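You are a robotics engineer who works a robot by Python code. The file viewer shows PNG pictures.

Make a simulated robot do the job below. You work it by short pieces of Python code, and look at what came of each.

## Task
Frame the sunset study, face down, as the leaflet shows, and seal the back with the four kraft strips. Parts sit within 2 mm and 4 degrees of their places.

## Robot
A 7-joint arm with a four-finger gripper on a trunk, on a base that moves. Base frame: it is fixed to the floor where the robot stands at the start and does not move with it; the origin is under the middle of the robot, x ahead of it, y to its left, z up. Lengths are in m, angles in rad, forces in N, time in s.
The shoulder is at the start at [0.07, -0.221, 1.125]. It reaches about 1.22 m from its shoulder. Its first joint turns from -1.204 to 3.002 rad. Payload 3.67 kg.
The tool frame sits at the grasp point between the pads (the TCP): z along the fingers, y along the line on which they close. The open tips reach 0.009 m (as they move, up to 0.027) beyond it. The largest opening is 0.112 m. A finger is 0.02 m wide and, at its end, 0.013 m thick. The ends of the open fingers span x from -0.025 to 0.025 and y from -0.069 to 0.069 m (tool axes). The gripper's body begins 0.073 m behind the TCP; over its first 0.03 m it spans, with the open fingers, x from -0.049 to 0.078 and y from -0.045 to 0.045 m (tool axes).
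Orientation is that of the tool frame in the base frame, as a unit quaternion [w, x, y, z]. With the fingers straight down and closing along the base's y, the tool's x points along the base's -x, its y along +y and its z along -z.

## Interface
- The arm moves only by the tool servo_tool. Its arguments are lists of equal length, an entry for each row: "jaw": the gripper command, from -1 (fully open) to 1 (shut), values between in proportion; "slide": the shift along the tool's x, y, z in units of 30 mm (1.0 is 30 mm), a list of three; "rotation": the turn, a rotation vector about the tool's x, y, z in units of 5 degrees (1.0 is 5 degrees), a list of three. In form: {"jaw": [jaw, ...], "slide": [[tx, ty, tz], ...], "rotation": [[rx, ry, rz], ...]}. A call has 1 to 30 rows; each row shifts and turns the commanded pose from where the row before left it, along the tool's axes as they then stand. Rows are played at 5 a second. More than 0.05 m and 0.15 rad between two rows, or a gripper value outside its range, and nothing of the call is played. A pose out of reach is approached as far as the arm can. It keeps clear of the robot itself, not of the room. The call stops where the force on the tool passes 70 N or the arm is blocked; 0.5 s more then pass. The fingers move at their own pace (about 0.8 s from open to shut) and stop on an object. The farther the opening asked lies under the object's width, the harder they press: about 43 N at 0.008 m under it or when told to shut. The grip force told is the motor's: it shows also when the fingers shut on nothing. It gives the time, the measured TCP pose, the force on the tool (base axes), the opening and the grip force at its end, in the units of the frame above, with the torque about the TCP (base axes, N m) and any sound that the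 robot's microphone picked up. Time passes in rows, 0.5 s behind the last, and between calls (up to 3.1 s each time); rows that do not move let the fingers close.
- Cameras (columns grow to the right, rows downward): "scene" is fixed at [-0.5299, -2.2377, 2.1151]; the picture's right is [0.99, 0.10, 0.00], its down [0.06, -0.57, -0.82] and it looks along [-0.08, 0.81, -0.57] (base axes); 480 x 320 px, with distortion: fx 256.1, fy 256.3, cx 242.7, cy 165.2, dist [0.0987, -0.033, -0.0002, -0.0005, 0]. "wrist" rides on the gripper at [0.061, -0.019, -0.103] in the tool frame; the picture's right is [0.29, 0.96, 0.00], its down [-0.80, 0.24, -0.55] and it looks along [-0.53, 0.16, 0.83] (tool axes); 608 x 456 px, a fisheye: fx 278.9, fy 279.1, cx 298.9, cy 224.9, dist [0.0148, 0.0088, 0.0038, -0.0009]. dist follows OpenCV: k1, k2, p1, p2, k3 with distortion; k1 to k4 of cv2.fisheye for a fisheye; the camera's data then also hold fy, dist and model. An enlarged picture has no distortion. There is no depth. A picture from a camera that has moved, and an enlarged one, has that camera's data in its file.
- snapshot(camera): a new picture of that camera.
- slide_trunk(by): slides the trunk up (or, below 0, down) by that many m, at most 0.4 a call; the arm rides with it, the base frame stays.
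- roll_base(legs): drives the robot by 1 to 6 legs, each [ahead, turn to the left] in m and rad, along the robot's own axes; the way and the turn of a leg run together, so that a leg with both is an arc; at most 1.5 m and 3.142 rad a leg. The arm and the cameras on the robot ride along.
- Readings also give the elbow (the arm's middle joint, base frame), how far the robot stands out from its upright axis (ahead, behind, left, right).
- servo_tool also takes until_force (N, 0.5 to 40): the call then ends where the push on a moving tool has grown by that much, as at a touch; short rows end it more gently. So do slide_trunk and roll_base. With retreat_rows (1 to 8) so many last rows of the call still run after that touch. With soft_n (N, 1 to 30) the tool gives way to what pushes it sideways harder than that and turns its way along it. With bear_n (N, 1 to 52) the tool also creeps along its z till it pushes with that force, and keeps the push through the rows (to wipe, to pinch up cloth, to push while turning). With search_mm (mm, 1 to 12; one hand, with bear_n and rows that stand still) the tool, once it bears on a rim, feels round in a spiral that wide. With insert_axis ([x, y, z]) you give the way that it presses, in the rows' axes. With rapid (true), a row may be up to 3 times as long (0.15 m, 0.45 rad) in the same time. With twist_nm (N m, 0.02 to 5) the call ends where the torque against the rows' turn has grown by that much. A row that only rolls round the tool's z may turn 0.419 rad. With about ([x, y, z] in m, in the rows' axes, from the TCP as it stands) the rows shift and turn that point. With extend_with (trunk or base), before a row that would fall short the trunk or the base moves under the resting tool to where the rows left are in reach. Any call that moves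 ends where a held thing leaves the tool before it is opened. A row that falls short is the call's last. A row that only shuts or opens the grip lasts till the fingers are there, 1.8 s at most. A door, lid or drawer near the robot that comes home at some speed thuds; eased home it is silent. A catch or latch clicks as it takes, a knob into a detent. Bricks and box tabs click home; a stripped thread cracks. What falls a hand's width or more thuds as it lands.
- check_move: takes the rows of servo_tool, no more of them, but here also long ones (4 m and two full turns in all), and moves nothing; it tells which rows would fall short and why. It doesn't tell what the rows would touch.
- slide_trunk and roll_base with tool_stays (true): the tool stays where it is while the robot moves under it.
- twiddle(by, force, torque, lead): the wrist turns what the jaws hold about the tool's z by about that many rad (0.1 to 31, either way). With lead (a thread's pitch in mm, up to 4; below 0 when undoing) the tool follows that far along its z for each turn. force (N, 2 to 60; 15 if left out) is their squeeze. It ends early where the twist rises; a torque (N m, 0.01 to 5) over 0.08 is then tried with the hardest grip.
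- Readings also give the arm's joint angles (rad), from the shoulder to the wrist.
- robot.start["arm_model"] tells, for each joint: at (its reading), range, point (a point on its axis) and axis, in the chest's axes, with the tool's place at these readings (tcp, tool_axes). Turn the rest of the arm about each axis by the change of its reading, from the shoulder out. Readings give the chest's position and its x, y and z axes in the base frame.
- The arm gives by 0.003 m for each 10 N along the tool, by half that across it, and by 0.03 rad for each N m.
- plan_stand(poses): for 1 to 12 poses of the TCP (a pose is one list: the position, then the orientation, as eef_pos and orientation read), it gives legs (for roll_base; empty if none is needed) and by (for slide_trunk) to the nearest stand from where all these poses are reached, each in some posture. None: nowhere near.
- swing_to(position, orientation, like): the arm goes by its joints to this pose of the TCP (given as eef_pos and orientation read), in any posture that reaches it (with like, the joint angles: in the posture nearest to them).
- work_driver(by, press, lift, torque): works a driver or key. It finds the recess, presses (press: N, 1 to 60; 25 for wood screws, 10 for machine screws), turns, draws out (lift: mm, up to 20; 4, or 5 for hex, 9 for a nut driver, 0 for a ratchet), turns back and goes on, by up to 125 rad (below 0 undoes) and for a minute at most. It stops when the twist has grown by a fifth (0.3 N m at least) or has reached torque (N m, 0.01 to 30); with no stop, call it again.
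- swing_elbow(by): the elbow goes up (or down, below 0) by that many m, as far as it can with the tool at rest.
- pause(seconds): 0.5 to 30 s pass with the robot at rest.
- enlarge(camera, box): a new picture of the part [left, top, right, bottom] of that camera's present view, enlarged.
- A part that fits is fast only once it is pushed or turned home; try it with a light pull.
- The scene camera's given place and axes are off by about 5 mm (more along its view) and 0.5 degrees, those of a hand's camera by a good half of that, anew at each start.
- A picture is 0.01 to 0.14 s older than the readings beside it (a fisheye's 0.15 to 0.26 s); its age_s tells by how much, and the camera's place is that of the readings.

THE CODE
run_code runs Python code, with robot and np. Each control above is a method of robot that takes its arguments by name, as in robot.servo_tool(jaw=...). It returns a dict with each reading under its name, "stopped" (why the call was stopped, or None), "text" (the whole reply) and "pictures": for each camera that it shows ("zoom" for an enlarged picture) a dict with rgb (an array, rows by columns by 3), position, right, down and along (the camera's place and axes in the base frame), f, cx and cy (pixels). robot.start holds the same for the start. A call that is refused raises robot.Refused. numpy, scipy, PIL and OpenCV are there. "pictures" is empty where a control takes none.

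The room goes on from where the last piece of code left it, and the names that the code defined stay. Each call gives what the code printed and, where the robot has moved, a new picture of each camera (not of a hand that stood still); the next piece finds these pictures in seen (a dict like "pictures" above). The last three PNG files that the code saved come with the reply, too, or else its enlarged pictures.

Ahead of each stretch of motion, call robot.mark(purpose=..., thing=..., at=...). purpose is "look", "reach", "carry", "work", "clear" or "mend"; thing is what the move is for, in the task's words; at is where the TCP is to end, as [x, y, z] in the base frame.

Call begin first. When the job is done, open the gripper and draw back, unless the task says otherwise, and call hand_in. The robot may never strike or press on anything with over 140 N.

Request:
begin()

```text
The code runs in /workdir/runs/start0.
t: 0.0
eef_pos: [0.3723, 0.3884, 1.199]
orientation: [0.001, 0.001, 1.0, -0.001]
wrist_force: [-0.1, 0.1, -0.3]
ft_torque: [-0.03, 0.01, -0.02]
opening: 0.1119
grip_force: 0.1
joint angles: [2.086, -0.22, 1.78, 1.623, 2.077, 1.621, -1.23]
elbow: [0.5021, -0.0731, 1.3762]
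trunk travel left (down, up): [-0.573, 0.267]
robot x, y, heading: [-0.0018, -0.0001, -0.002]
stands out: [0.594, 0.28, 0.467, 0.301]
chest position: [-0.0002, 0.0007, 1.1257]
chest axes: [[1.0, 0.0, -0.0002], [0.0, 1.0, 0.0], [0.0002, 0.0, 1.0]]
at 0 s; pictures: scene, wrist
```

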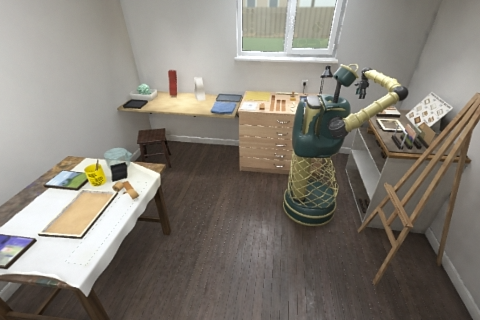

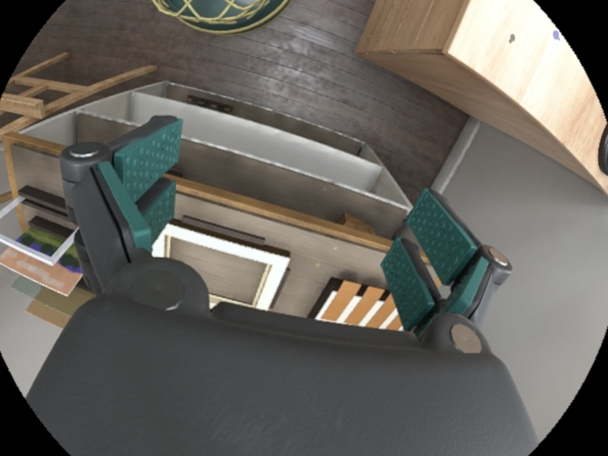

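```python
print(robot.start.keys())
print(robot.start['arm_model'])
for k,v in robot.start['pictures'].items():
    print(k,{a:b for a,b in v.items() if a!='rgb'})
r=robot.enlarge(camera='scene',box=[360,80,480,170])
print(r['text'])
r=robot.enlarge(camera='scene',box=[400,88,460,133])
r=robot.enlarge(camera='scene',box=[200,60,320,140])
```

```text
dict_keys(['stopped', 'text', 't', 'eef_pos', 'orientation', 'wrist_force', 'ft_torque', 'opening', 'grip_force', 'joint angles', 'elbow', 'trunk travel left (down, up)', 'robot x, y, heading', 'stands out', 'chest position', 'chest axes', 'pictures', 'arm_model'])
{'at': [2.08602, -0.21974, 1.78093, 1.62263, 2.07642, 1.62193, -1.23116], 'range': [[-1.15192, 2.96706], [-0.40143, 2.56563], [-2.56563, 2.56563], [0.03491, 2.51327], [-2.86234, 2.86234], [-2.00713, 2.00713], [-3.00197, 3.00197]], 'point': [[0.0698, -0.1362, 0.0001], [0.0698, -0.2215, 0.0001], [0.2023, -0.1875, 0.0751], [0.5009, -0.0733, 0.253], [0.4804, 0.0812, 0.2786], [0.3721, 0.3886, 0.2954], [0.3721, 0.3887, 0.2404]], 'axis': [[0.0, -1.0, 0.0], [0.4929, 0.0, -0.8701], [0.8492, 0.2179, 0.481], [-0.4425, -0.2036, 0.8734], [-0.3318, 0.9419, 0.0515], [-0.9432, -0.3322, -0.0008], [0.0006, 0.0005, -1.0]], 'slides': [False, False, False, False, False, False, False], 'tcp': [0.3722, 0.3887, 0.0739], 'tool_axes': [[-1.0, 0.001, -0.0006], [0.001, 1.0, 0.0005], [0.0006, 0.0005, -1.0]]}
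scene {'position': array([-0.5299, -2.2377,  2.1151]), 'right': array([0.9949, 0.1008, 0.    ]), 'down': array([ 0.0579, -0.572 , -0.8182]), 'along': array([-0.0825,  0.814 , -0.575 ]), 'f': 256.1, 'cx': 242.7, 'cy': 165.2, 'fy': 256.3, 'dist': array([ 0.0987, -0.033 , -0.0002, -0.0005,  0.    ]), 'model': 'radial', 'age_s': 0.11}
wrist {'position': array([0.3115, 0.3716, 1.3018]), 'right': array([-2.879e-01,  9.576e-01,  6.000e-04]), 'down': array([0.7971, 0.2394, 0.5544]), 'along': array([ 0.5308,  0.1601, -0.8323]), 'f': 278.9, 'cx': 298.9, 'cy': 224.9, 'fy': 279.1, 'dist': array([ 0.0148,  0.0088,  0.0038, -0.0009]), 'model': 'fisheye', 'age_s': 0.181}
3.65 times; it has an f, cx and cy of its own
at 0 s; pictures: 002_zoom.png, 003_zoom.png, 004_zoom.png
```

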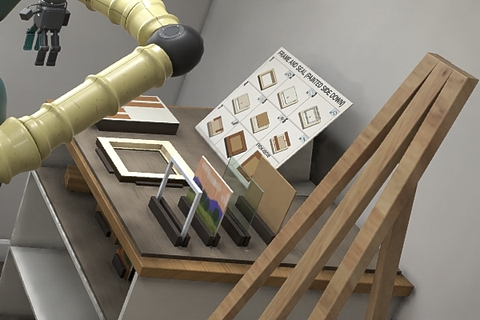

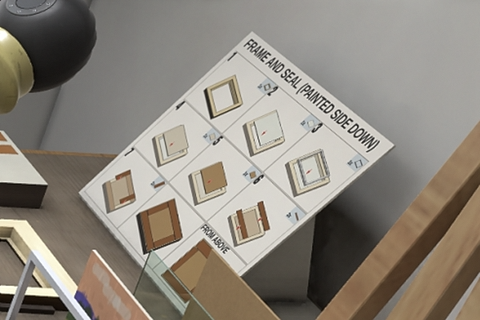

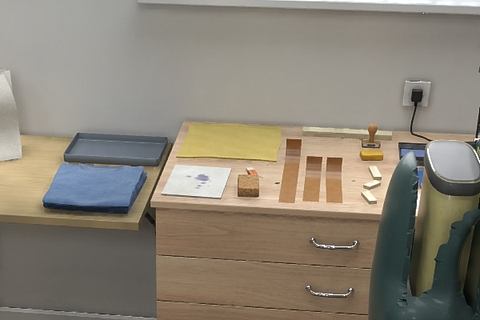

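```python
import cv2
from PIL import Image
def zoom(cam,box):
    r=robot.enlarge(camera=cam,box=box)
    return r['pictures']['zoom']
z=zoom('scene',[405,93,455,135])
print({a:b for a,b in z.items() if a!='rgb'}, z['rgb'].shape)
z2=zoom('scene',[385,118,445,160])
z3=zoom('scene',[368,100,418,140])
```

```text
{'position': array([-0.5299, -2.2377,  2.1151]), 'right': array([0.9949, 0.1008, 0.    ]), 'down': array([ 0.0579, -0.572 , -0.8182]), 'along': array([-0.0825,  0.814 , -0.575 ]), 'f': 2009.3, 'cx': -1168.7, 'cy': 545.6, 'age_s': 0.11} (320, 480, 3)
at 0 s; pictures: 005_zoom.png, 006_zoom.png, 007_zoom.png
```

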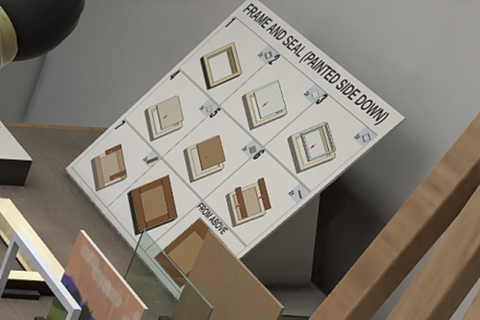

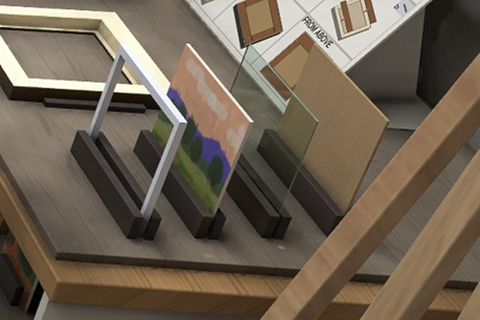

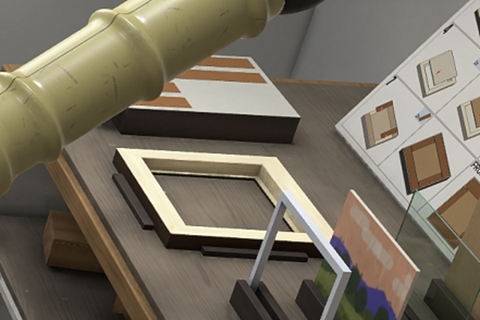

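```python
w1=zoom('wrist',[140,200,310,330])
w2=zoom('wrist',[290,240,430,345])
w3=zoom('wrist',[0,170,160,340])
print({a:b for a,b in w1.items() if a!='rgb'}, w1['rgb'].shape)
```

```text
{'position': array([0.3115, 0.3716, 1.3018]), 'right': array([-2.879e-01,  9.576e-01,  6.000e-04]), 'down': array([0.7971, 0.2394, 0.5544]), 'along': array([ 0.5308,  0.1601, -0.8323]), 'f': 853.6, 'cx': 572.1, 'cy': 157.3, 'age_s': 0.181} (608, 608, 3)
at 0 s; pictures: 008_zoom.png, 009_zoom.png, 010_zoom.png
```

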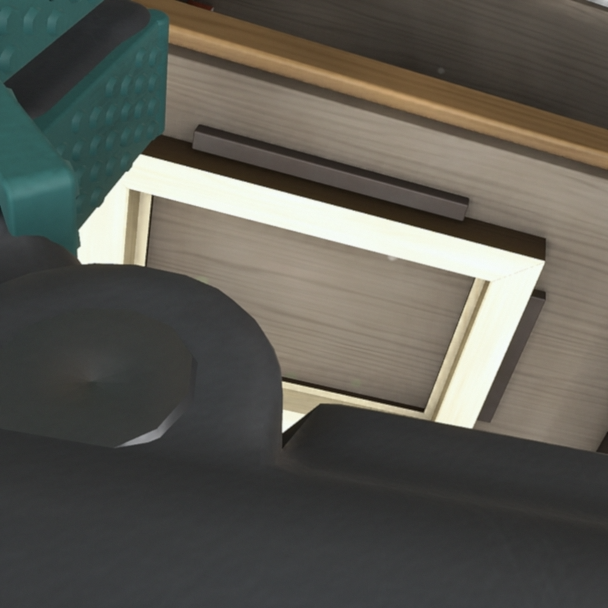

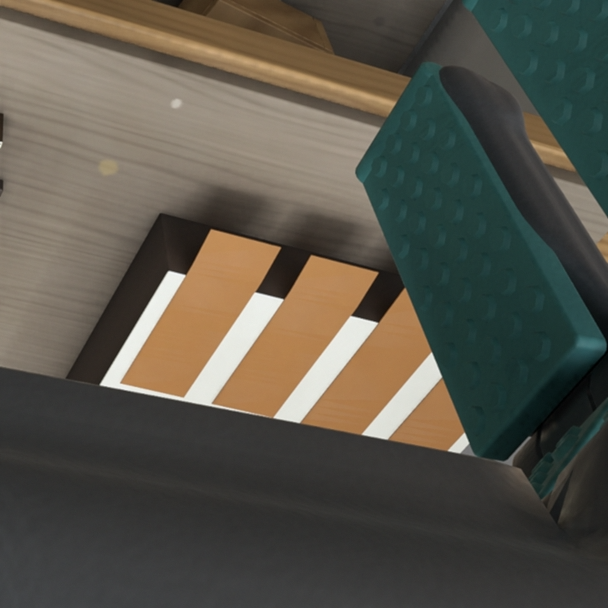

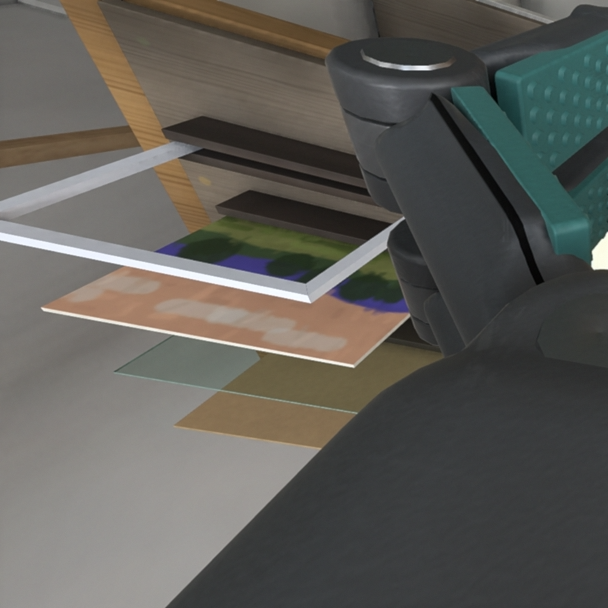

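```python
def save(name,img): Image.fromarray(np.ascontiguousarray(img).astype(np.uint8)).save(name)
z=zoom('scene',[400,86,472,140])
print({a:b for a,b in z.items() if a!='rgb'})
z0=zoom('scene',[405,93,455,135])
src=np.float32([[248,-5],[405,120],[200,305],[66,169]])
W,H=1000,1100
M=cv2.getPerspectiveTransform(src,np.float32([[0,0],[W,0],[W,H],[0,H]]))
save('leaf.png',cv2.warpPerspective(z0['rgb'],M,(W,H),flags=cv2.INTER_CUBIC))
```

```text
{'position': array([-0.5299, -2.2377,  2.1151]), 'right': array([0.9949, 0.1008, 0.    ]), 'down': array([ 0.0579, -0.572 , -0.8182]), 'along': array([-0.0825,  0.814 , -0.575 ]), 'f': 1563.8, 'cx': -888.2, 'cy': 465.7, 'age_s': 0.11}
at 0 s; pictures: leaf.png
```

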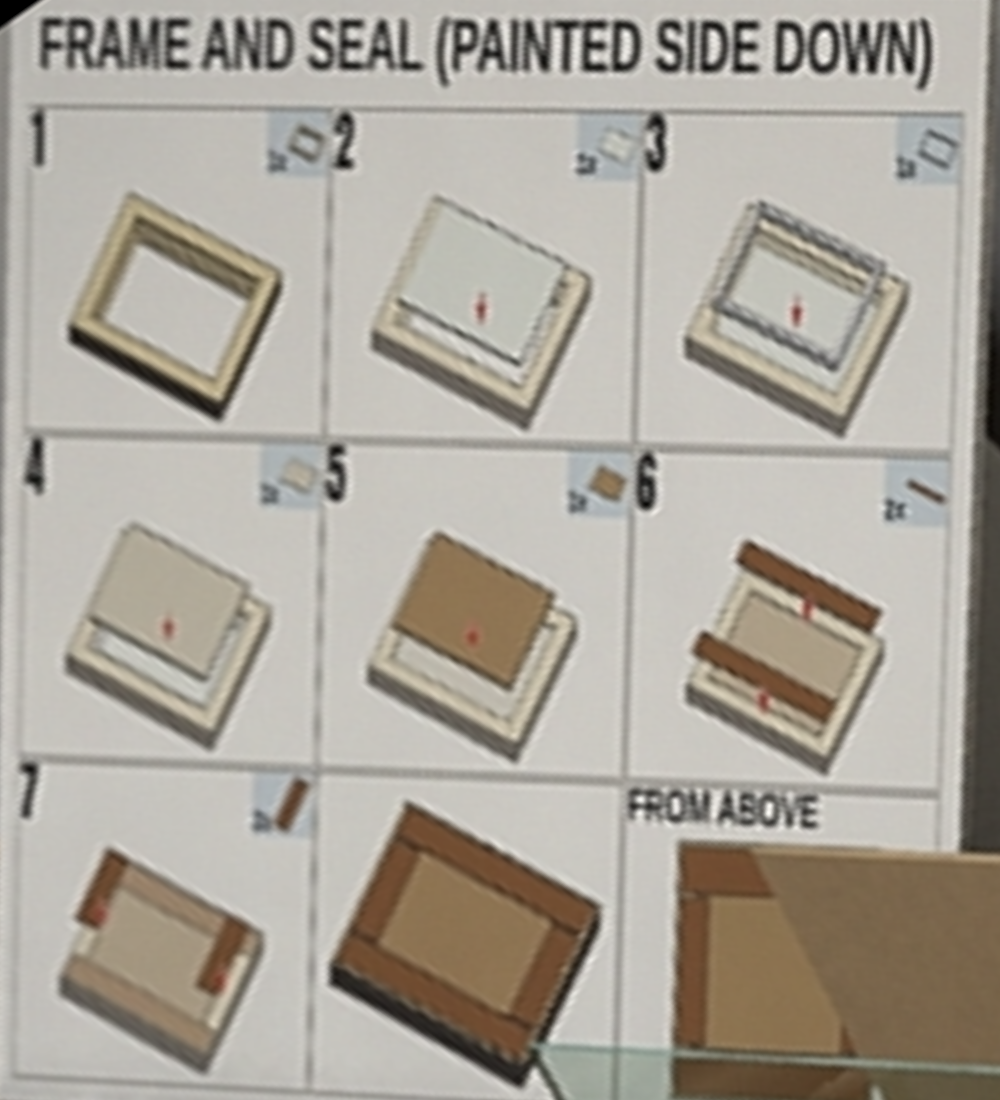

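```python
from scipy.spatial.transform import Rotation as Rot
np.set_printoptions(precision=4,suppress=True,linewidth=150)
def camR(c):
    R=np.array([c['right'],c['down'],c['along']]).T
    u,s,vt=np.linalg.svd(R); return u@vt
def ray(c,uv):
    u,v=uv
    m=c.get('model')
    if m is None:
        d=np.array([(u-c['cx'])/c['f'],(v-c['cy'])/c['f'],1.])
    else:
        K=np.array([[c['f'],0,c['cx']],[0,c['fy'],c['cy']],[0,0,1.]])
        p=np.array([[[u,v]]],float)
        q=(cv2.fisheye.undistortPoints(p,K,np.array(c['dist'])) if m=='fisheye' else cv2.undistortPoints(p,K,np.array(c['dist'])))[0,0]
        d=np.array([q[0],q[1],1.])
    d=camR(c)@d
    return np.array(c['position']),d/np.linalg.norm(d)
def proj(c,P):
    P=np.atleast_2d(P); q=(P-np.array(c['position']))@camR(c)
    m=c.get('model')
    if m is None:
        return np.c_[c['cx']+c['f']*q[:,0]/q[:,2],c['cy']+c['f']*q[:,1]/q[:,2]]
    K=np.array([[c['f'],0,c['cx']],[0,c['fy'],c['cy']],[0,0,1.]])
    if m=='fisheye':
        rr=np.hypot(q[:,0],q[:,1]); th=np.arctan2(rr,q[:,2]); k=c['dist']
        td=th*(1+k[0]*th**2+k[1]*th**4+k[2]*th**6+k[3]*th**8)
        return np.c_[c['cx']+c['f']*td*q[:,0]/rr,c['cy']+c['fy']*td*q[:,1]/rr]
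    return cv2.projectPoints(q,np.zeros(3),np.zeros(3),K,np.array(c['dist']))[0][:,0]
def tri(*obs):
    A=np.zeros((3,3));b=np.zeros(3);rs=[]
    for c,uv in obs:
        o,d=ray(c,uv);M=np.eye(3)-np.outer(d,d);A+=M;b+=M@o;rs.append((o,M))
    P=np.linalg.solve(A,b)
    return P,[round(float(np.linalg.norm(M@(P-o))),4) for o,M in rs]
def onz(c,uv,z):
    o,d=ray(c,uv);return o+d*(z-o[2])/d[2]
print('frame NL',tri((w1,(544,260)),(z3,(116,149))))
print('frame NR',tri((w1,(143,156)),(z3,(168,234))))
print('inner NL',tri((w1,(490,281)),(z3,(142,158))))
print('spacer top R',tri((w3,(-15,222)),(z2,(186,121))))
print('spacer top L',tri((w3,(309,296)),(z2,(123,43))))
print('study top R',tri((w3,(42,309)),(z2,(252,121))))
print('study top L',tri((w3,(354,365)),(z2,(188,44))))
print('glass top R',tri((w3,(115,371)),(z2,(318,122))))
print('back top R',tri((w3,(175,425)),(z2,(388,121))))
```

```text
frame NL (array([0.6245, 0.4498, 0.9201]), [0.0033, 0.0033])
frame NR (array([0.6216, 0.2222, 0.9114]), [0.0045, 0.0045])
inner NL (array([0.6492, 0.4235, 0.9206]), [0.003, 0.003])
spacer top R (array([ 0.6473, -0.1355,  1.0509]), [0.0006, 0.0006])
spacer top L (array([0.6515, 0.0566, 1.055 ]), [0.0026, 0.0026])
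study top R (array([ 0.7192, -0.1333,  1.0569]), [0.0034, 0.0034])
study top L (array([0.7295, 0.0653, 1.0543]), [0.0036, 0.0036])
glass top R (array([ 0.7929, -0.125 ,  1.0555]), [0.0037, 0.0037])
back top R (array([ 0.8705, -0.1154,  1.0559]), [0.0037, 0.0037])
at 0 s; pictures: none, as the robot has not moved
```

```python
S=robot.start['pictures']['scene']; W0=robot.start['pictures']['wrist']
for uv in [(358,231),(373,283),(438,265),(240,172),(292,174)]: print(uv,onz(S,uv,0))
e1=zoom('scene',[340,60,480,300])
print({a:b for a,b in e1.items() if a!='rgb'})
e2=zoom('wrist',[0,30,200,230])
e3=zoom('scene',[335,55,395,105])
```

```text
(358, 231) [ 0.4734 -0.3005  0.    ]
(373, 283) [ 0.4441 -0.8627  0.    ]
(438, 265) [ 1.0635 -0.6123  0.    ]
(240, 172) [-0.854   0.5903  0.    ]
(292, 174) [-0.1427  0.6169  0.    ]
{'position': array([-0.5299, -2.2377,  2.1151]), 'right': array([0.9949, 0.1008, 0.    ]), 'down': array([ 0.0579, -0.572 , -0.8182]), 'along': array([-0.0825,  0.814 , -0.575 ]), 'f': 352.1, 'cx': 149.4, 'cy': 140.7, 'age_s': 0.11}
at 0 s; pictures: 013_zoom.png, 014_zoom.png, 015_zoom.png
```

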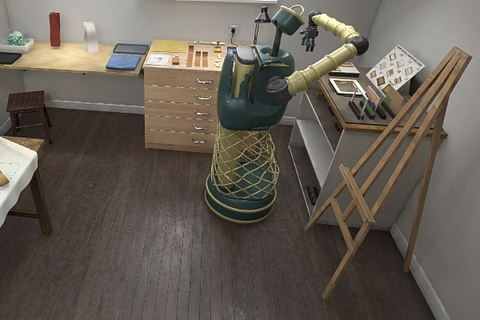

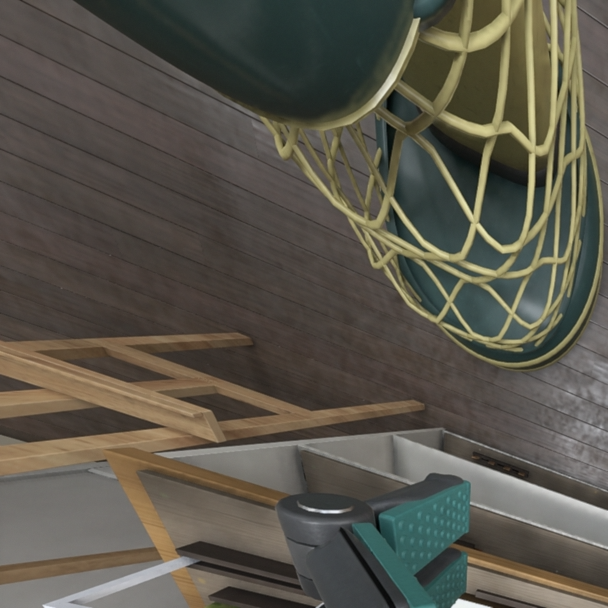

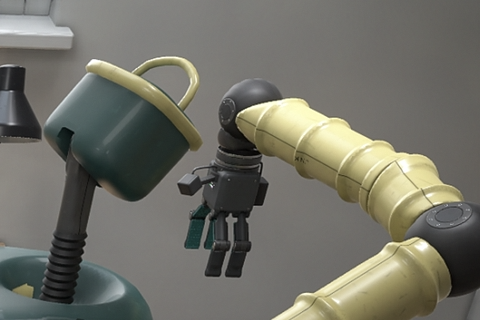

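```python
g1=zoom('scene',[350,72,378,102])
g2=zoom('wrist',[370,175,530,345])
g3=zoom('wrist',[50,105,220,290])
AM=robot.start['arm_model']
q0=np.array(AM['at']); rng=np.array(AM['range']); PT=np.array(AM['point']); AX=np.array(AM['axis']); AX/=np.linalg.norm(AX,axis=1)[:,None]
T0=np.array(AM['tcp']); R0=np.array(AM['tool_axes']).T
def fk(q,chest=np.array([0,0,1.1257])):
    R=np.eye(3);t=np.zeros(3);pts=[]
    for i in range(7):
        Ri=Rot.from_rotvec(AX[i]*(q[i]-q0[i])).as_matrix()
        pts.append(R@PT[i]+t+chest)
        t=t+R@(PT[i]-Ri@PT[i]);R=R@Ri
    return R@T0+t+chest,R@R0,np.array(pts)
def q2R(q): return Rot.from_quat([q[1],q[2],q[3],q[0]]).as_matrix()
def R2q(R):
    x,y,z,w=Rot.from_matrix(R).as_quat();return [float(w),float(x),float(y),float(z)]
st=robot.start
print(st['eef_pos'],st['orientation'],st['opening'],st['joint angles'])
print(fk(q0))
o,d=ray(S,(478,95));print(o+d*(-0.6-o[1])/d[1])
for n,uv in dict(tNR=(141,266),tFR=(413,287),tFL=(212,109)).items(): pass
print(st['text'])
```

```text
[0.3723, 0.3884, 1.199] [0.001, 0.001, 1.0, -0.001] 0.1119 [2.086, -0.22, 1.78, 1.623, 2.077, 1.621, -1.23]
(array([0.3722, 0.3887, 1.1996]), array([[-1.    ,  0.001 ,  0.0006],
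       [ 0.001 ,  1.    ,  0.0005],
       [-0.0006,  0.0005, -1.    ]]), array([[ 0.0698, -0.1362,  1.1258],
       [ 0.0698, -0.2215,  1.1258],
       [ 0.2023, -0.1875,  1.2008],
       [ 0.5009, -0.0733,  1.3787],
       [ 0.4804,  0.0812,  1.4043],
       [ 0.3721,  0.3886,  1.4211],
       [ 0.3721,  0.3887,  1.3661]]))
[ 0.6667 -0.6     1.5482]
t: 0.0
eef_pos: [0.3723, 0.3884, 1.199]
orientation: [0.001, 0.001, 1.0, -0.001]
wrist_force: [-0.1, 0.1, -0.3]
ft_torque: [-0.03, 0.01, -0.02]
opening: 0.1119
grip_force: 0.1
joint angles: [2.086, -0.22, 1.78, 1.623, 2.077, 1.621, -1.23]
elbow: [0.5021, -0.0731, 1.3762]
trunk travel left (down, up): [-0.573, 0.267]
robot x, y, heading: [-0.0018, -0.0001, -0.002]
stands out: [0.594, 0.28, 0.467, 0.301]
chest position: [-0.0002, 0.0007, 1.1257]
chest axes: [[1.0, 0.0, -0.0002], [0.0, 1.0, 0.0], [0.0002, 0.0, 1.0]]
at 0 s; pictures: 016_zoom.png, 017_zoom.png, 018_zoom.png
```

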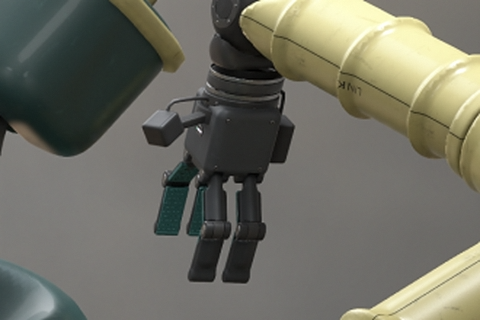

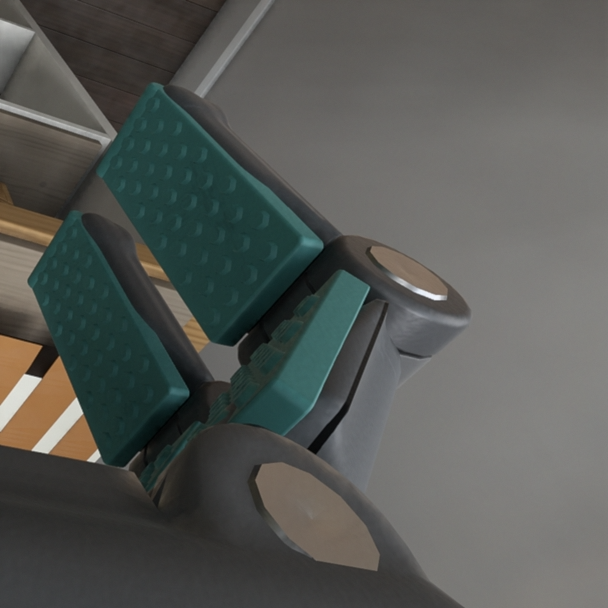

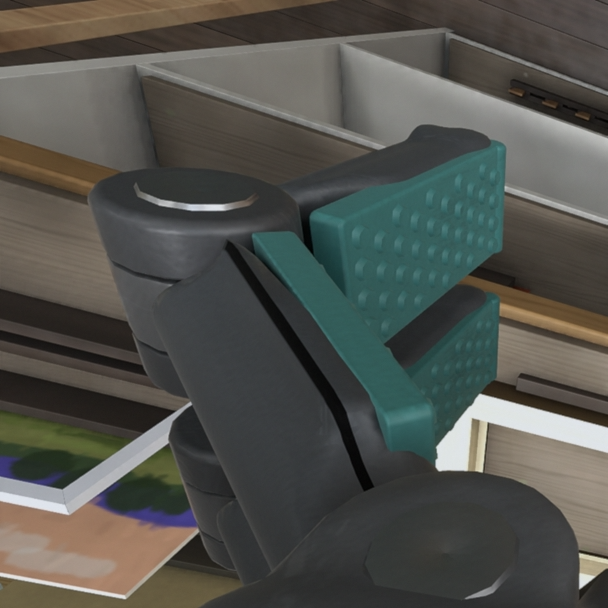

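```python
Rt=q2R(st['orientation']);Pt=np.array(st['eef_pos'])
def tool_on(c,uv,ax,val,P=None,R=None):
    P=Pt if P is None else P;R=Rt if R is None else R
    o,d=ray(c,uv);o=R.T@(o-P);d=R.T@d
    return o+d*(val-o[ax])/d[ax]
print('cam in tool',Rt.T@(W0['position']-Pt), Rt.T@camR(W0))
for uv in [(150,85),(97,173),(305,251),(213,342),(70,213),(28,283),(170,397),(106,463)]: print('+y pad',uv,tool_on(g2,uv,1,0.056))
for uv in [(505,145),(502,250),(345,222),(498,295),(497,375)]: print('-y pad',uv,tool_on(g3,uv,1,-0.056))
for uv in [(90,197),(297,205),(195,188),(410,135),(420,126),(490,140),(283,188),(400,147),(310,213),(445,550)]: print('-y side',uv,tool_on(g3,uv,0,0.025))
print('frame',[onz(w1,uv,0.917) for uv in [(544,260),(143,156),(490,281),(130,190)]])
for zz in (0.92,0.93,0.94):
  print('strips',zz,[onz(w2,uv,zz) for uv in [(211,230),(281,248),(121,382),(184,397),(311,255),(379,272),(212,403),(168,271),(256,293)]])
print(tri((w2,(168,271)),(z3,(125,108))))
print(tri((w2,(121,382)),(z3,(192,107))))
print(tri((w2,(161,213)),(z3,(122,134))))
```

```text
cam in tool [ 0.0606 -0.0171 -0.1029] [[ 0.2899 -0.7977 -0.5288]
 [ 0.9571  0.2398  0.1628]
 [-0.0031 -0.5533  0.833 ]]
+y pad (150, 85) [0.026  0.056  0.0094]
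+y pad (97, 173) [0.0065 0.056  0.0088]
+y pad (305, 251) [ 0.0262  0.056  -0.0378]
+y pad (213, 342) [ 0.008   0.056  -0.0365]
+y pad (70, 213) [-0.0041  0.056   0.0094]
+y pad (28, 283) [-0.0235  0.056   0.0088]
+y pad (170, 397) [-0.0032  0.056  -0.0372]
+y pad (106, 463) [-0.0212  0.056  -0.0365]
-y pad (505, 145) [ 0.027  -0.056   0.0059]
-y pad (502, 250) [ 0.0074 -0.056   0.0067]
-y pad (345, 222) [ 0.0279 -0.056  -0.039 ]
-y pad (498, 295) [-0.0017 -0.056   0.0057]
-y pad (497, 375) [-0.0218 -0.056   0.0071]
-y side (90, 197) [ 0.025  -0.0779 -0.0423]
-y side (297, 205) [ 0.025  -0.0653 -0.0322]
-y side (195, 188) [ 0.025  -0.0741 -0.0347]
-y side (410, 135) [ 0.025 -0.07   0.003]
-y side (420, 126) [ 0.025  -0.0713  0.0091]
-y side (490, 140) [ 0.025  -0.0611  0.0128]
-y side (283, 188) [ 0.025  -0.0689 -0.0288]
-y side (400, 147) [ 0.025  -0.0681 -0.0038]
-y side (310, 213) [ 0.025  -0.0632 -0.0334]
-y side (445, 550) [ 0.025  -0.0296 -0.0755]
frame [array([0.6312, 0.4507, 0.917 ]), array([0.6228, 0.2231, 0.917 ]), array([0.6564, 0.4241, 0.917 ]), array([0.6485, 0.2166, 0.917 ])]
strips 0.92 [array([0.6549, 0.567 , 0.92  ]), array([0.6565, 0.6059, 0.92  ]), array([0.7807, 0.5632, 0.92  ]), array([0.783 , 0.6022, 0.92  ]), array([0.6568, 0.6227, 0.92  ]), array([0.6581, 0.6618, 0.92  ]), array([0.7835, 0.6196, 0.92  ]), array([0.6888, 0.5568, 0.92  ]), array([0.691 , 0.6071, 0.92  ])]
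strips 0.93 [array([0.6459, 0.5619, 0.93  ]), array([0.6475, 0.5998, 0.93  ]), array([0.7684, 0.5582, 0.93  ]), array([0.7707, 0.5961, 0.93  ]), array([0.6477, 0.6161, 0.93  ]), array([0.649 , 0.6542, 0.93  ]), array([0.7711, 0.6131, 0.93  ]), array([0.6789, 0.552 , 0.93  ]), array([0.6811, 0.6009, 0.93  ])]
strips 0.94 [array([0.6369, 0.5568, 0.94  ]), array([0.6385, 0.5937, 0.94  ]), array([0.7561, 0.5532, 0.94  ]), array([0.7583, 0.5901, 0.94  ]), array([0.6387, 0.6095, 0.94  ]), array([0.6399, 0.6466, 0.94  ]), array([0.7588, 0.6066, 0.94  ]), array([0.669 , 0.5471, 0.94  ]), array([0.6712, 0.5947, 0.94  ])]
(array([0.6615, 0.5454, 0.9399]), [0.0055, 0.0055])
(array([0.7483, 0.5507, 0.9419]), [0.0035, 0.0035])
(array([0.6672, 0.5478, 0.8984]), [0.0023, 0.0023])
at 0 s; pictures: none, as the robot has not moved
```

```python
from scipy.spatial.transform import Slerp
from scipy.optimize import least_squares
D=np.deg2rad
def Rx(a): return Rot.from_rotvec([D(a),0,0]).as_matrix()
def Ry(a): return Rot.from_rotvec([0,D(a),0]).as_matrix()
def Rz(a): return Rot.from_rotvec([0,0,D(a)]).as_matrix()
RD=np.diag([-1.,1,-1])
RA=Rz(90)@RD
cur=dict(P=Pt.copy(),R=Rt.copy(),jaw=-1.0); last=st
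def rows_for(poses,P=None,R=None):
    P=cur['P'].copy() if P is None else P; R=cur['R'].copy() if R is None else R
    sl=[];ro=[];jw=[]
    for p,r,j in poses:
        sl.append([float(v) for v in R.T@(np.array(p)-P)/0.03]); ro.append([float(v) for v in Rot.from_matrix(R.T@r).as_rotvec()/D(5)]); jw.append(float(j))
        P=np.array(p,float);R=r
    return dict(jaw=jw,slide=sl,rotation=ro)
def check(poses):
    r=robot.check_move(**rows_for([(p,R,0) for p,R in poses]));print(r['text']);return r
def jaw_for(w): return float(np.clip(1-2*w/0.112,-1,1))
def ik(P,R,qi,chest=np.array([0,0,1.1257])):
    def f(q):
        p,r,pts=fk(q,chest);return np.r_[(p-P)*10,Rot.from_matrix(r.T@R).as_rotvec()*3,0.02*(q-qi)]
    s=least_squares(f,np.clip(qi,rng[:,0]+1e-3,rng[:,1]-1e-3),bounds=(rng[:,0],rng[:,1]));return s.x,np.linalg.norm(s.fun[:6])
seq=[([0.6,0.2,1.2],Rz(45)@RD),([0.795,-0.03,1.13],RA),([0.795,-0.03,1.06],RA),([0.795,-0.03,1.12],RA),([0.75,0.25,1.12],RA),([0.66,0.32,1.05],Ry(-45)@RA),([0.64,0.32,0.94],Ry(-78)@RA),([0.6,0.32,0.94],Ry(-85)@RA)]
r=check(seq);print({k:v for k,v in r.items() if k!='text'})
q=q0
for p,R in seq:
    q,e=ik(np.array(p),R,q);print(q,round(e,4),fk(q)[2][3])
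```

```text
would fall short: row 2, 3, 4, 5, 6 (row 2: joint 6, 7 at its end (1 is at the shoulder); short by 0.139 m and 0.349 rad; another posture of the arm reaches the last pose; with extend_with the robot looks for a place from which the rows are in reach)
{'stopped': None, 'would fall short': 'row 2, 3, 4, 5, 6 (row 2: joint 6, 7 at its end (1 is at the shoulder); short by 0.139 m and 0.349 rad; another posture of the arm reaches the last pose; with extend_with the robot looks for a place from which the rows are in reach)', 'pictures': {}}
[ 1.8971  0.1501  1.7851  1.632   1.9184  1.8012 -2.3694] 0.0002 [ 0.5594 -0.264   1.2997]
[ 1.5687  0.4254  2.0199  1.7073  1.617   2.0071 -3.002 ] 1.538 [ 0.5571 -0.4062  1.1407]
[ 1.6218  0.4815  1.8008  1.7763  1.571   1.8165 -3.002 ] 1.5331 [ 0.5461 -0.4308  1.1585]
[ 1.5561  0.4257  2.0181  1.7136  1.6051  2.0071 -3.002 ] 1.5367 [ 0.5572 -0.4063  1.1345]
[ 1.6564  0.0331  1.8824  1.4554  1.571   1.8606 -3.002 ] 1.0349 [ 0.5878 -0.204   1.1816]
[ 1.7527 -0.057   1.5728  1.7487  0.9806  1.7048 -2.9483] 0.0001 [ 0.5784 -0.1554  1.2194]
[ 1.7238 -0.1882  1.1834  1.8486  0.4233  1.8532 -2.601 ] 0.0001 [ 0.5705 -0.091   1.1891]
[ 1.7296 -0.2482  1.1334  1.8909  0.3591  1.9851 -2.5431] 0.0 [ 0.562  -0.0617  1.189 ]
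at 0 s; pictures: scene, wrist
```

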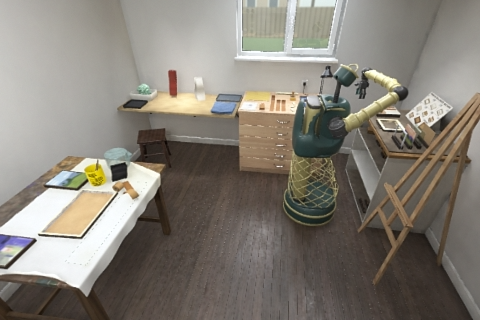

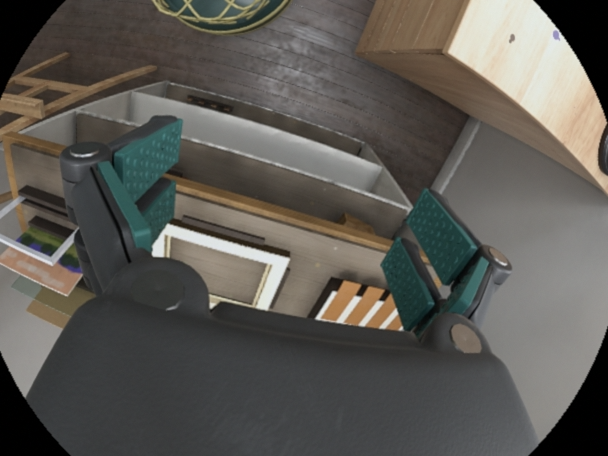

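```python
RA=Rz(-90)@RD
seq=[([0.56,0.33,1.18],Rz(-25)@RD),([0.72,0.15,1.15],Rz(-70)@RD),([0.795,-0.03,1.11],RA),([0.795,-0.03,1.06],RA),([0.795,-0.03,1.12],RA),([0.78,0.2,1.13],RA),([0.68,0.32,1.05],Ry(-45)@RA),([0.64,0.32,0.95],Ry(-75)@RA),([0.62,0.32,0.95],Ry(-45)@RA),([0.65,0.1,1.13],RA),([0.65,-0.03,1.06],RA)]
r=check(seq)
q=q0
for p,R in seq:
    q,e=ik(np.array(p),R,q);print(q,round(e,4),fk(q)[2][3])
```

```text
every row is in reach
[ 2.0285 -0.0707  1.6308  1.4818  2.0242  1.6325 -1.1247] 0.0 [ 0.5319 -0.1484  1.3559]
[ 2.0145  0.2105  1.4585  1.4804  2.0037  1.5967 -0.6692] 0.0001 [ 0.5377 -0.2947  1.3437]
[ 1.9914  0.4588  1.3581  1.5135  1.9461  1.5759 -0.5557] 0.0 [ 0.513  -0.4198  1.3156]
[ 1.947   0.4683  1.3326  1.5502  1.9066  1.5193 -0.538 ] 0.0 [ 0.5195 -0.4246  1.2942]
[ 1.9999  0.4565  1.3634  1.505   1.9534  1.5877 -0.5594] 0.0 [ 0.5117 -0.4186  1.3197]
[ 1.9845  0.0703  1.4054  1.2422  2.0035  1.5839 -0.4309] 0.0001 [ 0.5495 -0.2221  1.3299]
[ 2.0343 -0.0888  1.3157  1.7131  1.2168  1.4045  0.302 ] 0.0003 [ 0.5344 -0.1402  1.3478]
[ 1.9877 -0.2881  1.0501  1.8558  0.7177  1.6649  0.7647] 0.0002 [ 0.5248 -0.0434  1.3075]
[ 1.9071 -0.133   1.2766  1.8269  1.0811  1.4801  0.4784] 0.0001 [ 0.5555 -0.1179  1.2844]
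[ 1.8418  0.3449  1.6914  1.742   1.862   1.7314 -0.1347] 0.0002 [ 0.552  -0.3632  1.2644]
[ 1.7648  0.6017  1.6528  1.9296  1.7896  1.6924 -0.2231] 0.0001 [ 0.5101 -0.4859  1.2154]
at 0 s; pictures: scene, wrist
```

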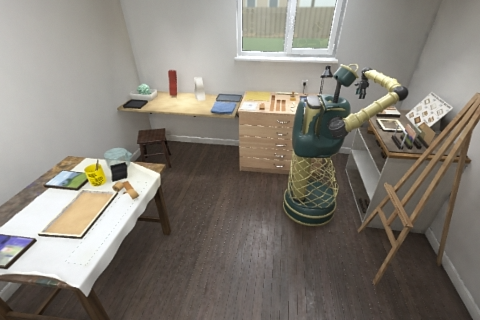

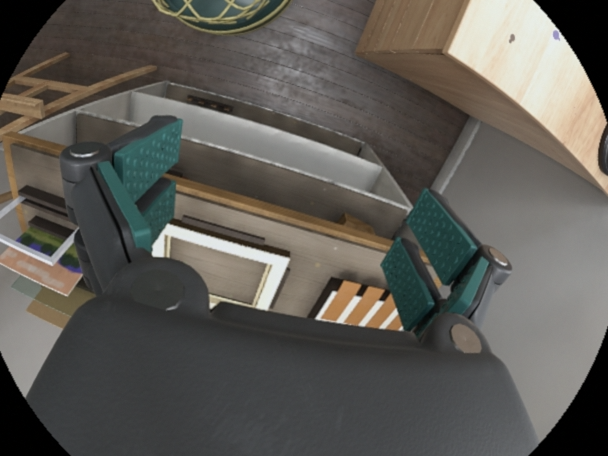

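```python
def plane(c,a,b):
    o,d1=ray(c,a);_,d2=ray(c,b);n=np.cross(d1,d2);return o,n/np.linalg.norm(n)
def hit(c,uv,pl):
    o,d=ray(c,uv);return o+d*((pl[0]-o)@pl[1])/(d@pl[1])
pl=plane(e2,(420,406),(0,460))
for uv in [(307,227),(360,165),(400,118),(430,82),(455,52)]: print(hit(e1,uv,pl))
pl2=plane(e2,(250,339),(30,350))
for uv in [(325,297),(400,168),(466,58)]: print(hit(e1,uv,pl2))
print(tri((e2,(425,406)),(e1,(306,228))),tri((e2,(254,340)),(e1,(324,298))),tri((e2,(222,436)),(e1,(341,166))))
e4=zoom('scene',[400,85,480,200])
```

```text
[ 0.4892 -0.2944  0.0189]
[ 0.5961 -0.4181  0.7388]
[ 0.6527 -0.4832  1.122 ]
[ 0.686  -0.5203  1.3541]
[ 0.7096 -0.5467  1.5185]
[ 0.4606 -0.8619  0.0004]
[ 0.6104 -0.715   0.9598]
[ 0.7012 -0.6358  1.5249]
(array([ 0.4872, -0.2801, -0.0085]), [0.0047, 0.0047]) (array([ 0.4592, -0.8544, -0.023 ]), [0.0035, 0.0035]) (array([ 0.5502, -0.3282,  0.658 ]), [0.0127, 0.0127])
at 0 s; pictures: 023_zoom.png
```

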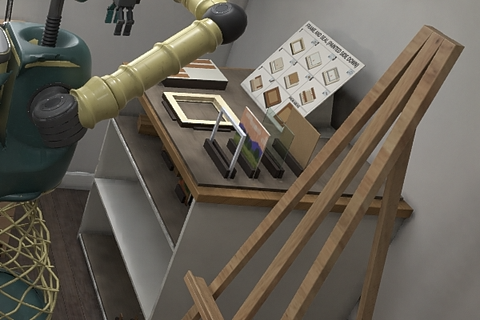

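```python
from scipy.interpolate import PchipInterpolator, CubicSpline
LOG=[]
def show(r):
    print('t',r['t'],'pos',r['eef_pos'],'err mm',np.round((np.array(r['eef_pos'])-cur['P'])*1000,1),'rot err deg',np.round(np.rad2deg(Rot.from_matrix(q2R(r['orientation'])@cur['R'].T).as_rotvec()),2),'F',r['wrist_force'],'T',r['ft_torque'],'open',r['opening'],'grip',r['grip_force'],'stopped',r['stopped'])
    print('   q',r['joint angles'],'elbow',r['elbow'],'chest',r['chest position'])
    known={'stopped','text','t','eef_pos','orientation','wrist_force','ft_torque','opening','grip_force','joint angles','elbow','trunk travel left (down, up)','robot x, y, heading','stands out','chest position','chest axes','pictures'}
    ex={k:v for k,v in r.items() if k not in known}
    if ex: print('   ',ex)
def play(poses,**kw):
    global last
    for i in range(0,len(poses),30):
        ch=poses[i:i+30]
        r=robot.servo_tool(**rows_for(ch),**kw); last=r
        cur.update(P=np.array(ch[-1][0],float),R=ch[-1][1],jaw=ch[-1][2])
        LOG.append((dict(cur),r)); show(r)
        if r['stopped']:
            cur.update(P=np.array(r['eef_pos']),R=q2R(r['orientation']));break
    return r
def path(wps,v=0.04,w=0.12,nmin=2):
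    """wps: list of (P,R,jaw); smooth path from the current commanded pose"""
    W=[(cur['P'],cur['R'],cur['jaw'])]+[(np.array(p,float),r,j) for p,r,j in wps]
    s=[0]
    for a,b in zip(W[:-1],W[1:]):
        s.append(s[-1]+max(np.linalg.norm(b[0]-a[0])/v,Rot.from_matrix(a[1].T@b[1]).magnitude()/w,1e-3))
    s=np.array(s)
    fp=PchipInterpolator(s,np.array([a[0] for a in W]))
    Rm=W[len(W)//2][1]
    fr=PchipInterpolator(s,np.array([Rot.from_matrix(Rm.T@a[1]).as_rotvec() for a in W]))
    n=max(nmin,int(np.ceil(s[-1]+1.5)))
    while True:
        k=np.arange(n)+0.5; vel=np.minimum(1,np.minimum(k,n-k)/2.0); u=np.cumsum(vel)/vel.sum()*s[-1]
        out=[(fp(x),Rm@Rot.from_rotvec(fr(x)).as_matrix(),float(np.interp(x,s,[a[2] for a in W]))) for x in u]
        out[-1]=W[-1]
        rr=rows_for(out)
        if np.linalg.norm(rr['slide'],axis=1).max()*0.03<min(0.049,v*1.25) and np.linalg.norm(rr['rotation'],axis=1).max()*D(5)<min(0.148,w*1.25): return out
        n+=1
def hold(n,jaw=None): return [(cur['P'],cur['R'],cur['jaw'] if jaw is None else jaw)]*n
robot.mark(purpose='reach',thing='glass',at=[0.795,-0.03,1.065])
r=play(path([([0.57,0.34,1.17],Rz(-22)@RD,-1)]))
print(r['pictures'].keys())
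```

```text
t 1.9 pos [0.5717, 0.3379, 1.1711] err mm [ 1.7 -2.1  1.1] rot err deg [ 0.27  0.18 -0.26] F [-0.3, 0.6, -0.3] T [0.05, -0.01, 0.0] open 0.1119 grip 0.1 stopped None
   q [2.012, -0.087, 1.625, 1.452, 2.007, 1.628, -1.19] elbow [0.539, -0.1381, 1.3463] chest [-0.0003, 0.0005, 1.1257]
    {"joints allow a turn about the tool's z of": [4.014, -1.745]}
dict_keys([])
at 2 s; pictures: scene, wrist
```

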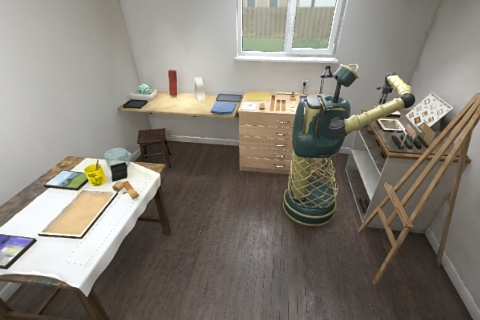

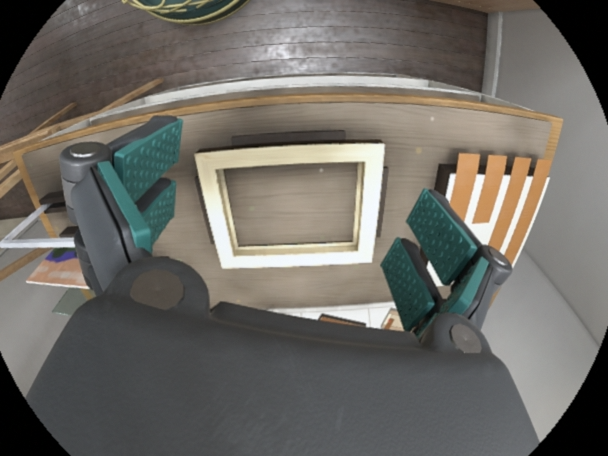

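```python
V1=seen['wrist']; print({a:b for a,b in V1.items() if a!='rgb'})
P1=np.array(last['eef_pos']);R1=q2R(last['orientation'])
print(R1.T@(V1['position']-P1), R1.T@camR(V1))
a0=zoom('wrist',[185,110,395,300])
a1=zoom('wrist',[425,145,560,280])
a2=zoom('wrist',[0,190,110,320])
aNR=zoom('wrist',[180,130,260,210]);aNL=zoom('wrist',[325,120,405,200]);aFR=zoom('wrist',[195,210,275,290]);aFL=zoom('wrist',[315,205,395,285])
print(aNR['f'],aFL['f'])
save('a0.png',a0['rgb']);save('a1.png',a1['rgb'])
save('a2.png',np.vstack([np.hstack([aNR['rgb'],aNL['rgb']]),np.hstack([aFR['rgb'],aFL['rgb']])]))
rr=robot.snapshot(camera='wrist');print(rr['text'],rr.keys())
```

```text
{'position': array([0.5071, 0.3448, 1.2732]), 'right': array([0.0948, 0.9955, 0.005 ]), 'down': array([ 0.83  , -0.0818,  0.5517]), 'along': array([ 0.5497, -0.0481, -0.834 ]), 'f': 278.9, 'cx': 298.9, 'cy': 224.9, 'fy': 279.1, 'dist': array([ 0.0148,  0.0088,  0.0038, -0.0009]), 'model': 'fisheye', 'age_s': 0.18}
[ 0.0629 -0.0178 -0.1019] [[ 0.2894 -0.7965 -0.5308]
 [ 0.9572  0.2404  0.1611]
 [-0.0006 -0.5547  0.832 ]]
1838.6 1984.6
taken dict_keys(['stopped', 'text', 'taken', 'pictures'])
at 2 s; pictures: a0.png, a1.png, a2.png
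```

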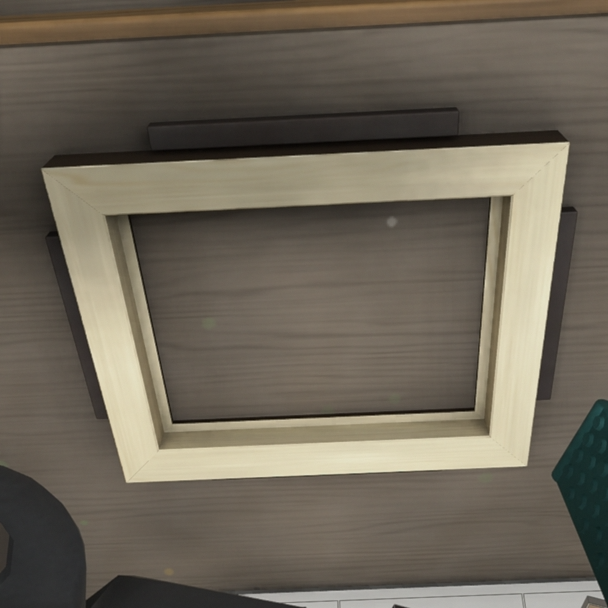

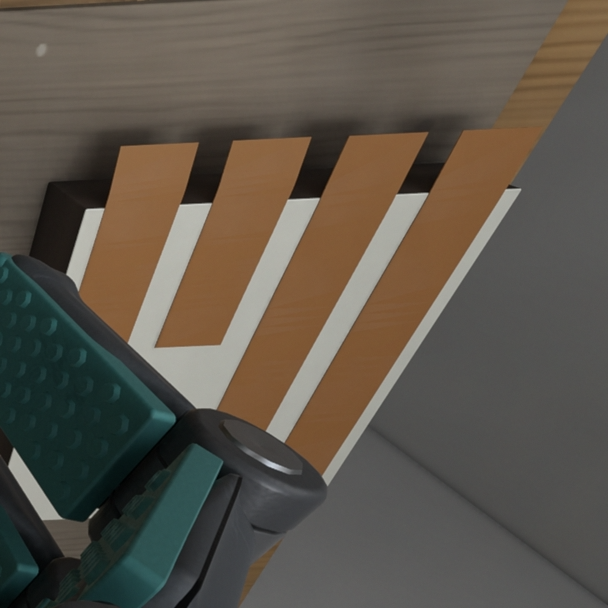

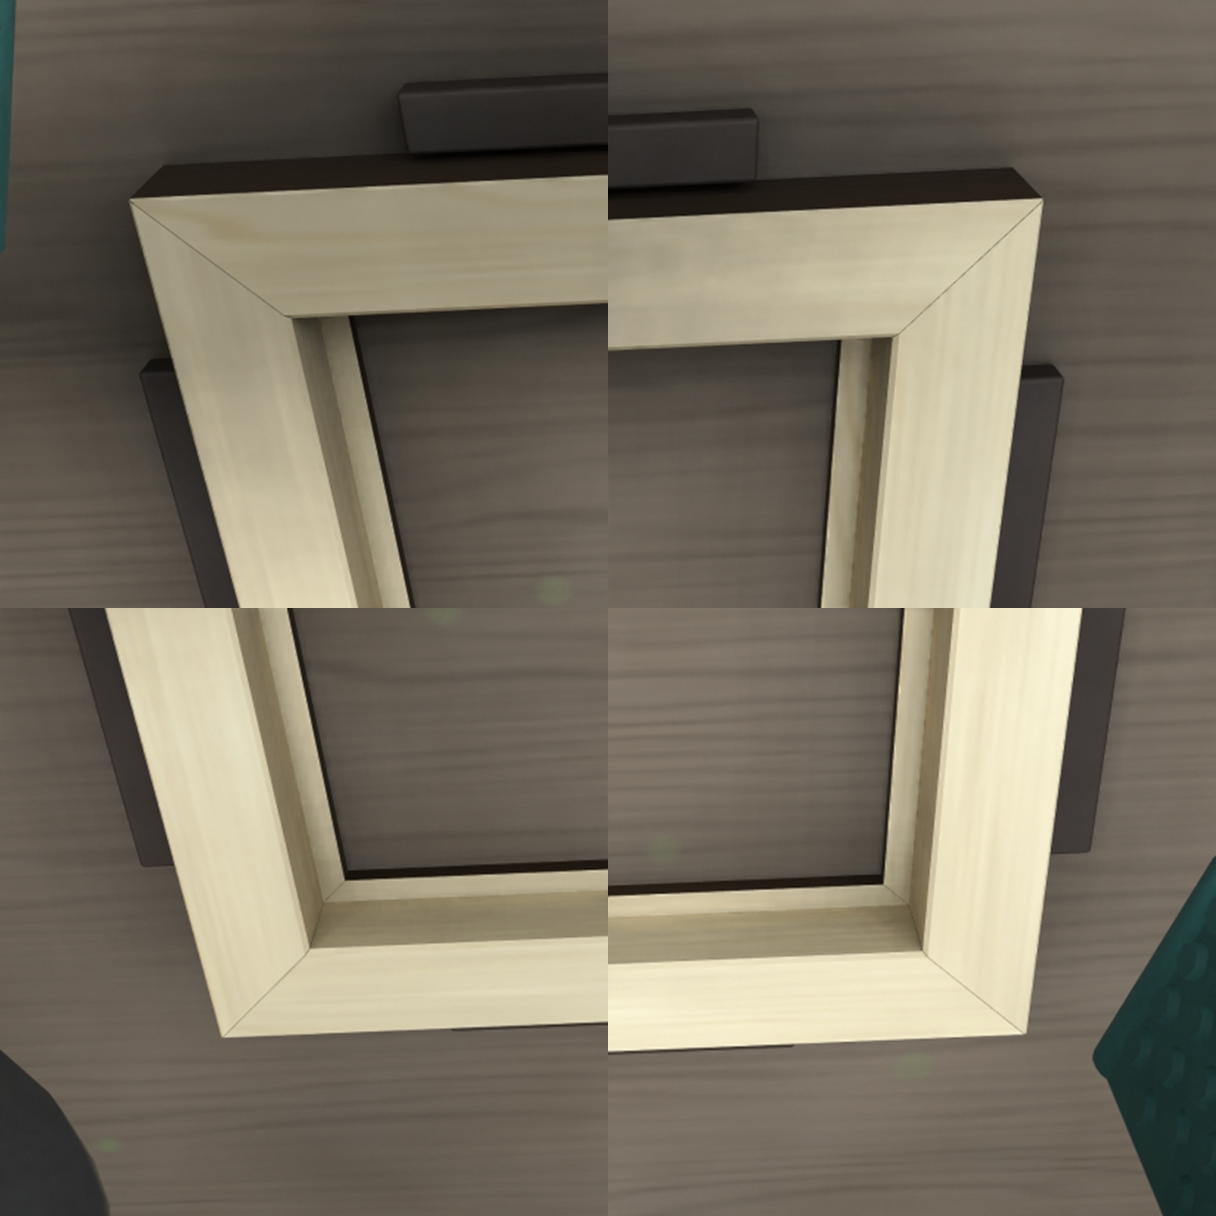

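```python
CT=np.array([0.061,-0.019,-0.103])
RCT=Rot.from_matrix([Rt.T@camR(W0),R1.T@camR(V1)]).mean().as_matrix()
def tool_from_cam(c):
    R=camR(c)@RCT.T;return np.array(c['position'])-R@CT,R
def cmp(c,r,cm):
    Pc,Rc=tool_from_cam(c);Pf,Rf,_=fk(np.array(r['joint angles']))
    for n,(P,R) in dict(cam=(Pc,Rc),eef=(np.array(r['eef_pos']),q2R(r['orientation'])),fk=(Pf,Rf)).items():
        print(' ',n,np.round((P-cm['P'])*1000,1),np.round(np.rad2deg(Rot.from_matrix(R@cm['R'].T).as_rotvec()),2))
cmp(W0,st,dict(P=Pt,R=Rt));cmp(V1,last,cur)
print(rr['pictures']['wrist']['position'],aNR['position'])
o=608
FP=dict(oNR=(aNR,(130,199.5)),oNL=(aNL,(1043-o,198.5)),oFR=(aFR,(222,1037.5-o)),oFL=(aFL,(1026.5-o,1033.5-o)),iNR=(aNR,(291,318.5)),iNL=(aNL,(894-o,337)),iFR=(aFR,(311,948-o)),iFL=(aFL,(922-o,950-o)))
print(tri(FP['oNL'],(w1,(544.5,260))),tri(FP['iNL'],(w1,(490,281))),tri(FP['iNR'],(w1,(130,190))))
for zz in (0.917,0.922):
    Q={k:onz(*v,zz) for k,v in FP.items()};print(Q)
    for a,b in ['NR NL'.split(),'FR FL'.split(),'NR FR'.split(),'NL FL'.split()]:
        print(a,b,[round(np.linalg.norm(Q[t+a]-Q[t+b]),4) for t in 'oi'])
print('strip',tri((a1,(121,146)),(w2,(211,230))),tri((a1,(198,143)),(w2,(281,248))),tri((a1,(155,347)),(w2,(212,403))),tri((a1,(311,137)),(w2,(379,272))))
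print('table spot',tri((a1,(41,50)),(w2,(176,103))),tri((a1,(50,183)),(w2,(161,213))))
```

```text
cam [ 0.3  2.  -0.2] [0.05 0.07 0.01]
  eef [0. 0. 0.] [0. 0. 0.]
  fk [-0.3  0.4  0. ] [ 0.12  0.11 -0.  ]
  cam [ 0.5 -0.4  0. ] [ 0.2   0.14 -0.27]
  eef [ 1.7 -2.1  1.1] [ 0.27  0.18 -0.26]
  fk [ 0.4 -1.   1.3] [ 0.29  0.03 -0.16]
[0.5071 0.3448 1.2732] [0.5071 0.3448 1.2732]
(array([0.6172, 0.4473, 0.9337]), [0.0002, 0.0002]) (array([0.6405, 0.4215, 0.9346]), [0.0003, 0.0003]) (array([0.63  , 0.2245, 0.9382]), [0.0006, 0.0006])
{'oNR': array([0.6106, 0.1914, 0.917 ]), 'oNL': array([0.6226, 0.4522, 0.917 ]), 'oFR': array([0.8201, 0.1809, 0.917 ]), 'oFL': array([0.8318, 0.4427, 0.917 ]), 'iNR': array([0.6378, 0.2162, 0.917 ]), 'iNL': array([0.6474, 0.4251, 0.917 ]), 'iFR': array([0.7944, 0.2089, 0.917 ]), 'iFL': array([0.8038, 0.4174, 0.917 ])}
NR NL [np.float64(0.2611), np.float64(0.2091)]
FR FL [np.float64(0.2621), np.float64(0.2087)]
NR FR [np.float64(0.2098), np.float64(0.1568)]
NL FL [np.float64(0.2094), np.float64(0.1566)]
{'oNR': array([0.6092, 0.1935, 0.922 ]), 'oNL': array([0.6209, 0.4507, 0.922 ]), 'oFR': array([0.8157, 0.1832, 0.922 ]), 'oFL': array([0.8272, 0.4414, 0.922 ]), 'iNR': array([0.636 , 0.2181, 0.922 ]), 'iNL': array([0.6454, 0.424 , 0.922 ]), 'iFR': array([0.7904, 0.2108, 0.922 ]), 'iFL': array([0.7996, 0.4164, 0.922 ])}
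NR NL [np.float64(0.2574), np.float64(0.2062)]
FR FL [np.float64(0.2584), np.float64(0.2058)]
NR FR [np.float64(0.2068), np.float64(0.1546)]
NL FL [np.float64(0.2065), np.float64(0.1544)]
strip (array([0.627 , 0.5507, 0.9505]), [0.0007, 0.0007]) (array([0.6295, 0.5871, 0.9493]), [0.0007, 0.0007]) (array([0.7432, 0.5981, 0.9522]), [0.0005, 0.0005]) (array([0.6321, 0.6397, 0.9481]), [0.0006, 0.0006])
table spot (array([0.5892, 0.5236, 0.9122]), [0.0005, 0.0005]) (array([0.6581, 0.542 , 0.9119]), [0.0003, 0.0003])
at 2 s; pictures: none, as the robot has not moved
```

```python
r=play(path([([0.72,0.18,1.165],Rz(-60)@RD,-1),([0.785,0.015,1.16],Rz(-88)@RD,-1)]))
```

```text
t 4.8 pos [0.7836, 0.0142, 1.156] err mm [-1.4 -0.8 -4. ] rot err deg [0.15 0.49 0.11] F [-0.1, -0.1, 0.5] T [-0.02, 0.02, 0.0] open 0.1119 grip 0.0 stopped None
   q [2.037, 0.386, 1.384, 1.463, 2.004, 1.618, -0.562] elbow [0.5154, -0.3884, 1.3438] chest [-0.0001, 0.0004, 1.1257]
    {"joints allow a turn about the tool's z of": [4.014, -2.443]}
at 5 s; pictures: scene, wrist
```

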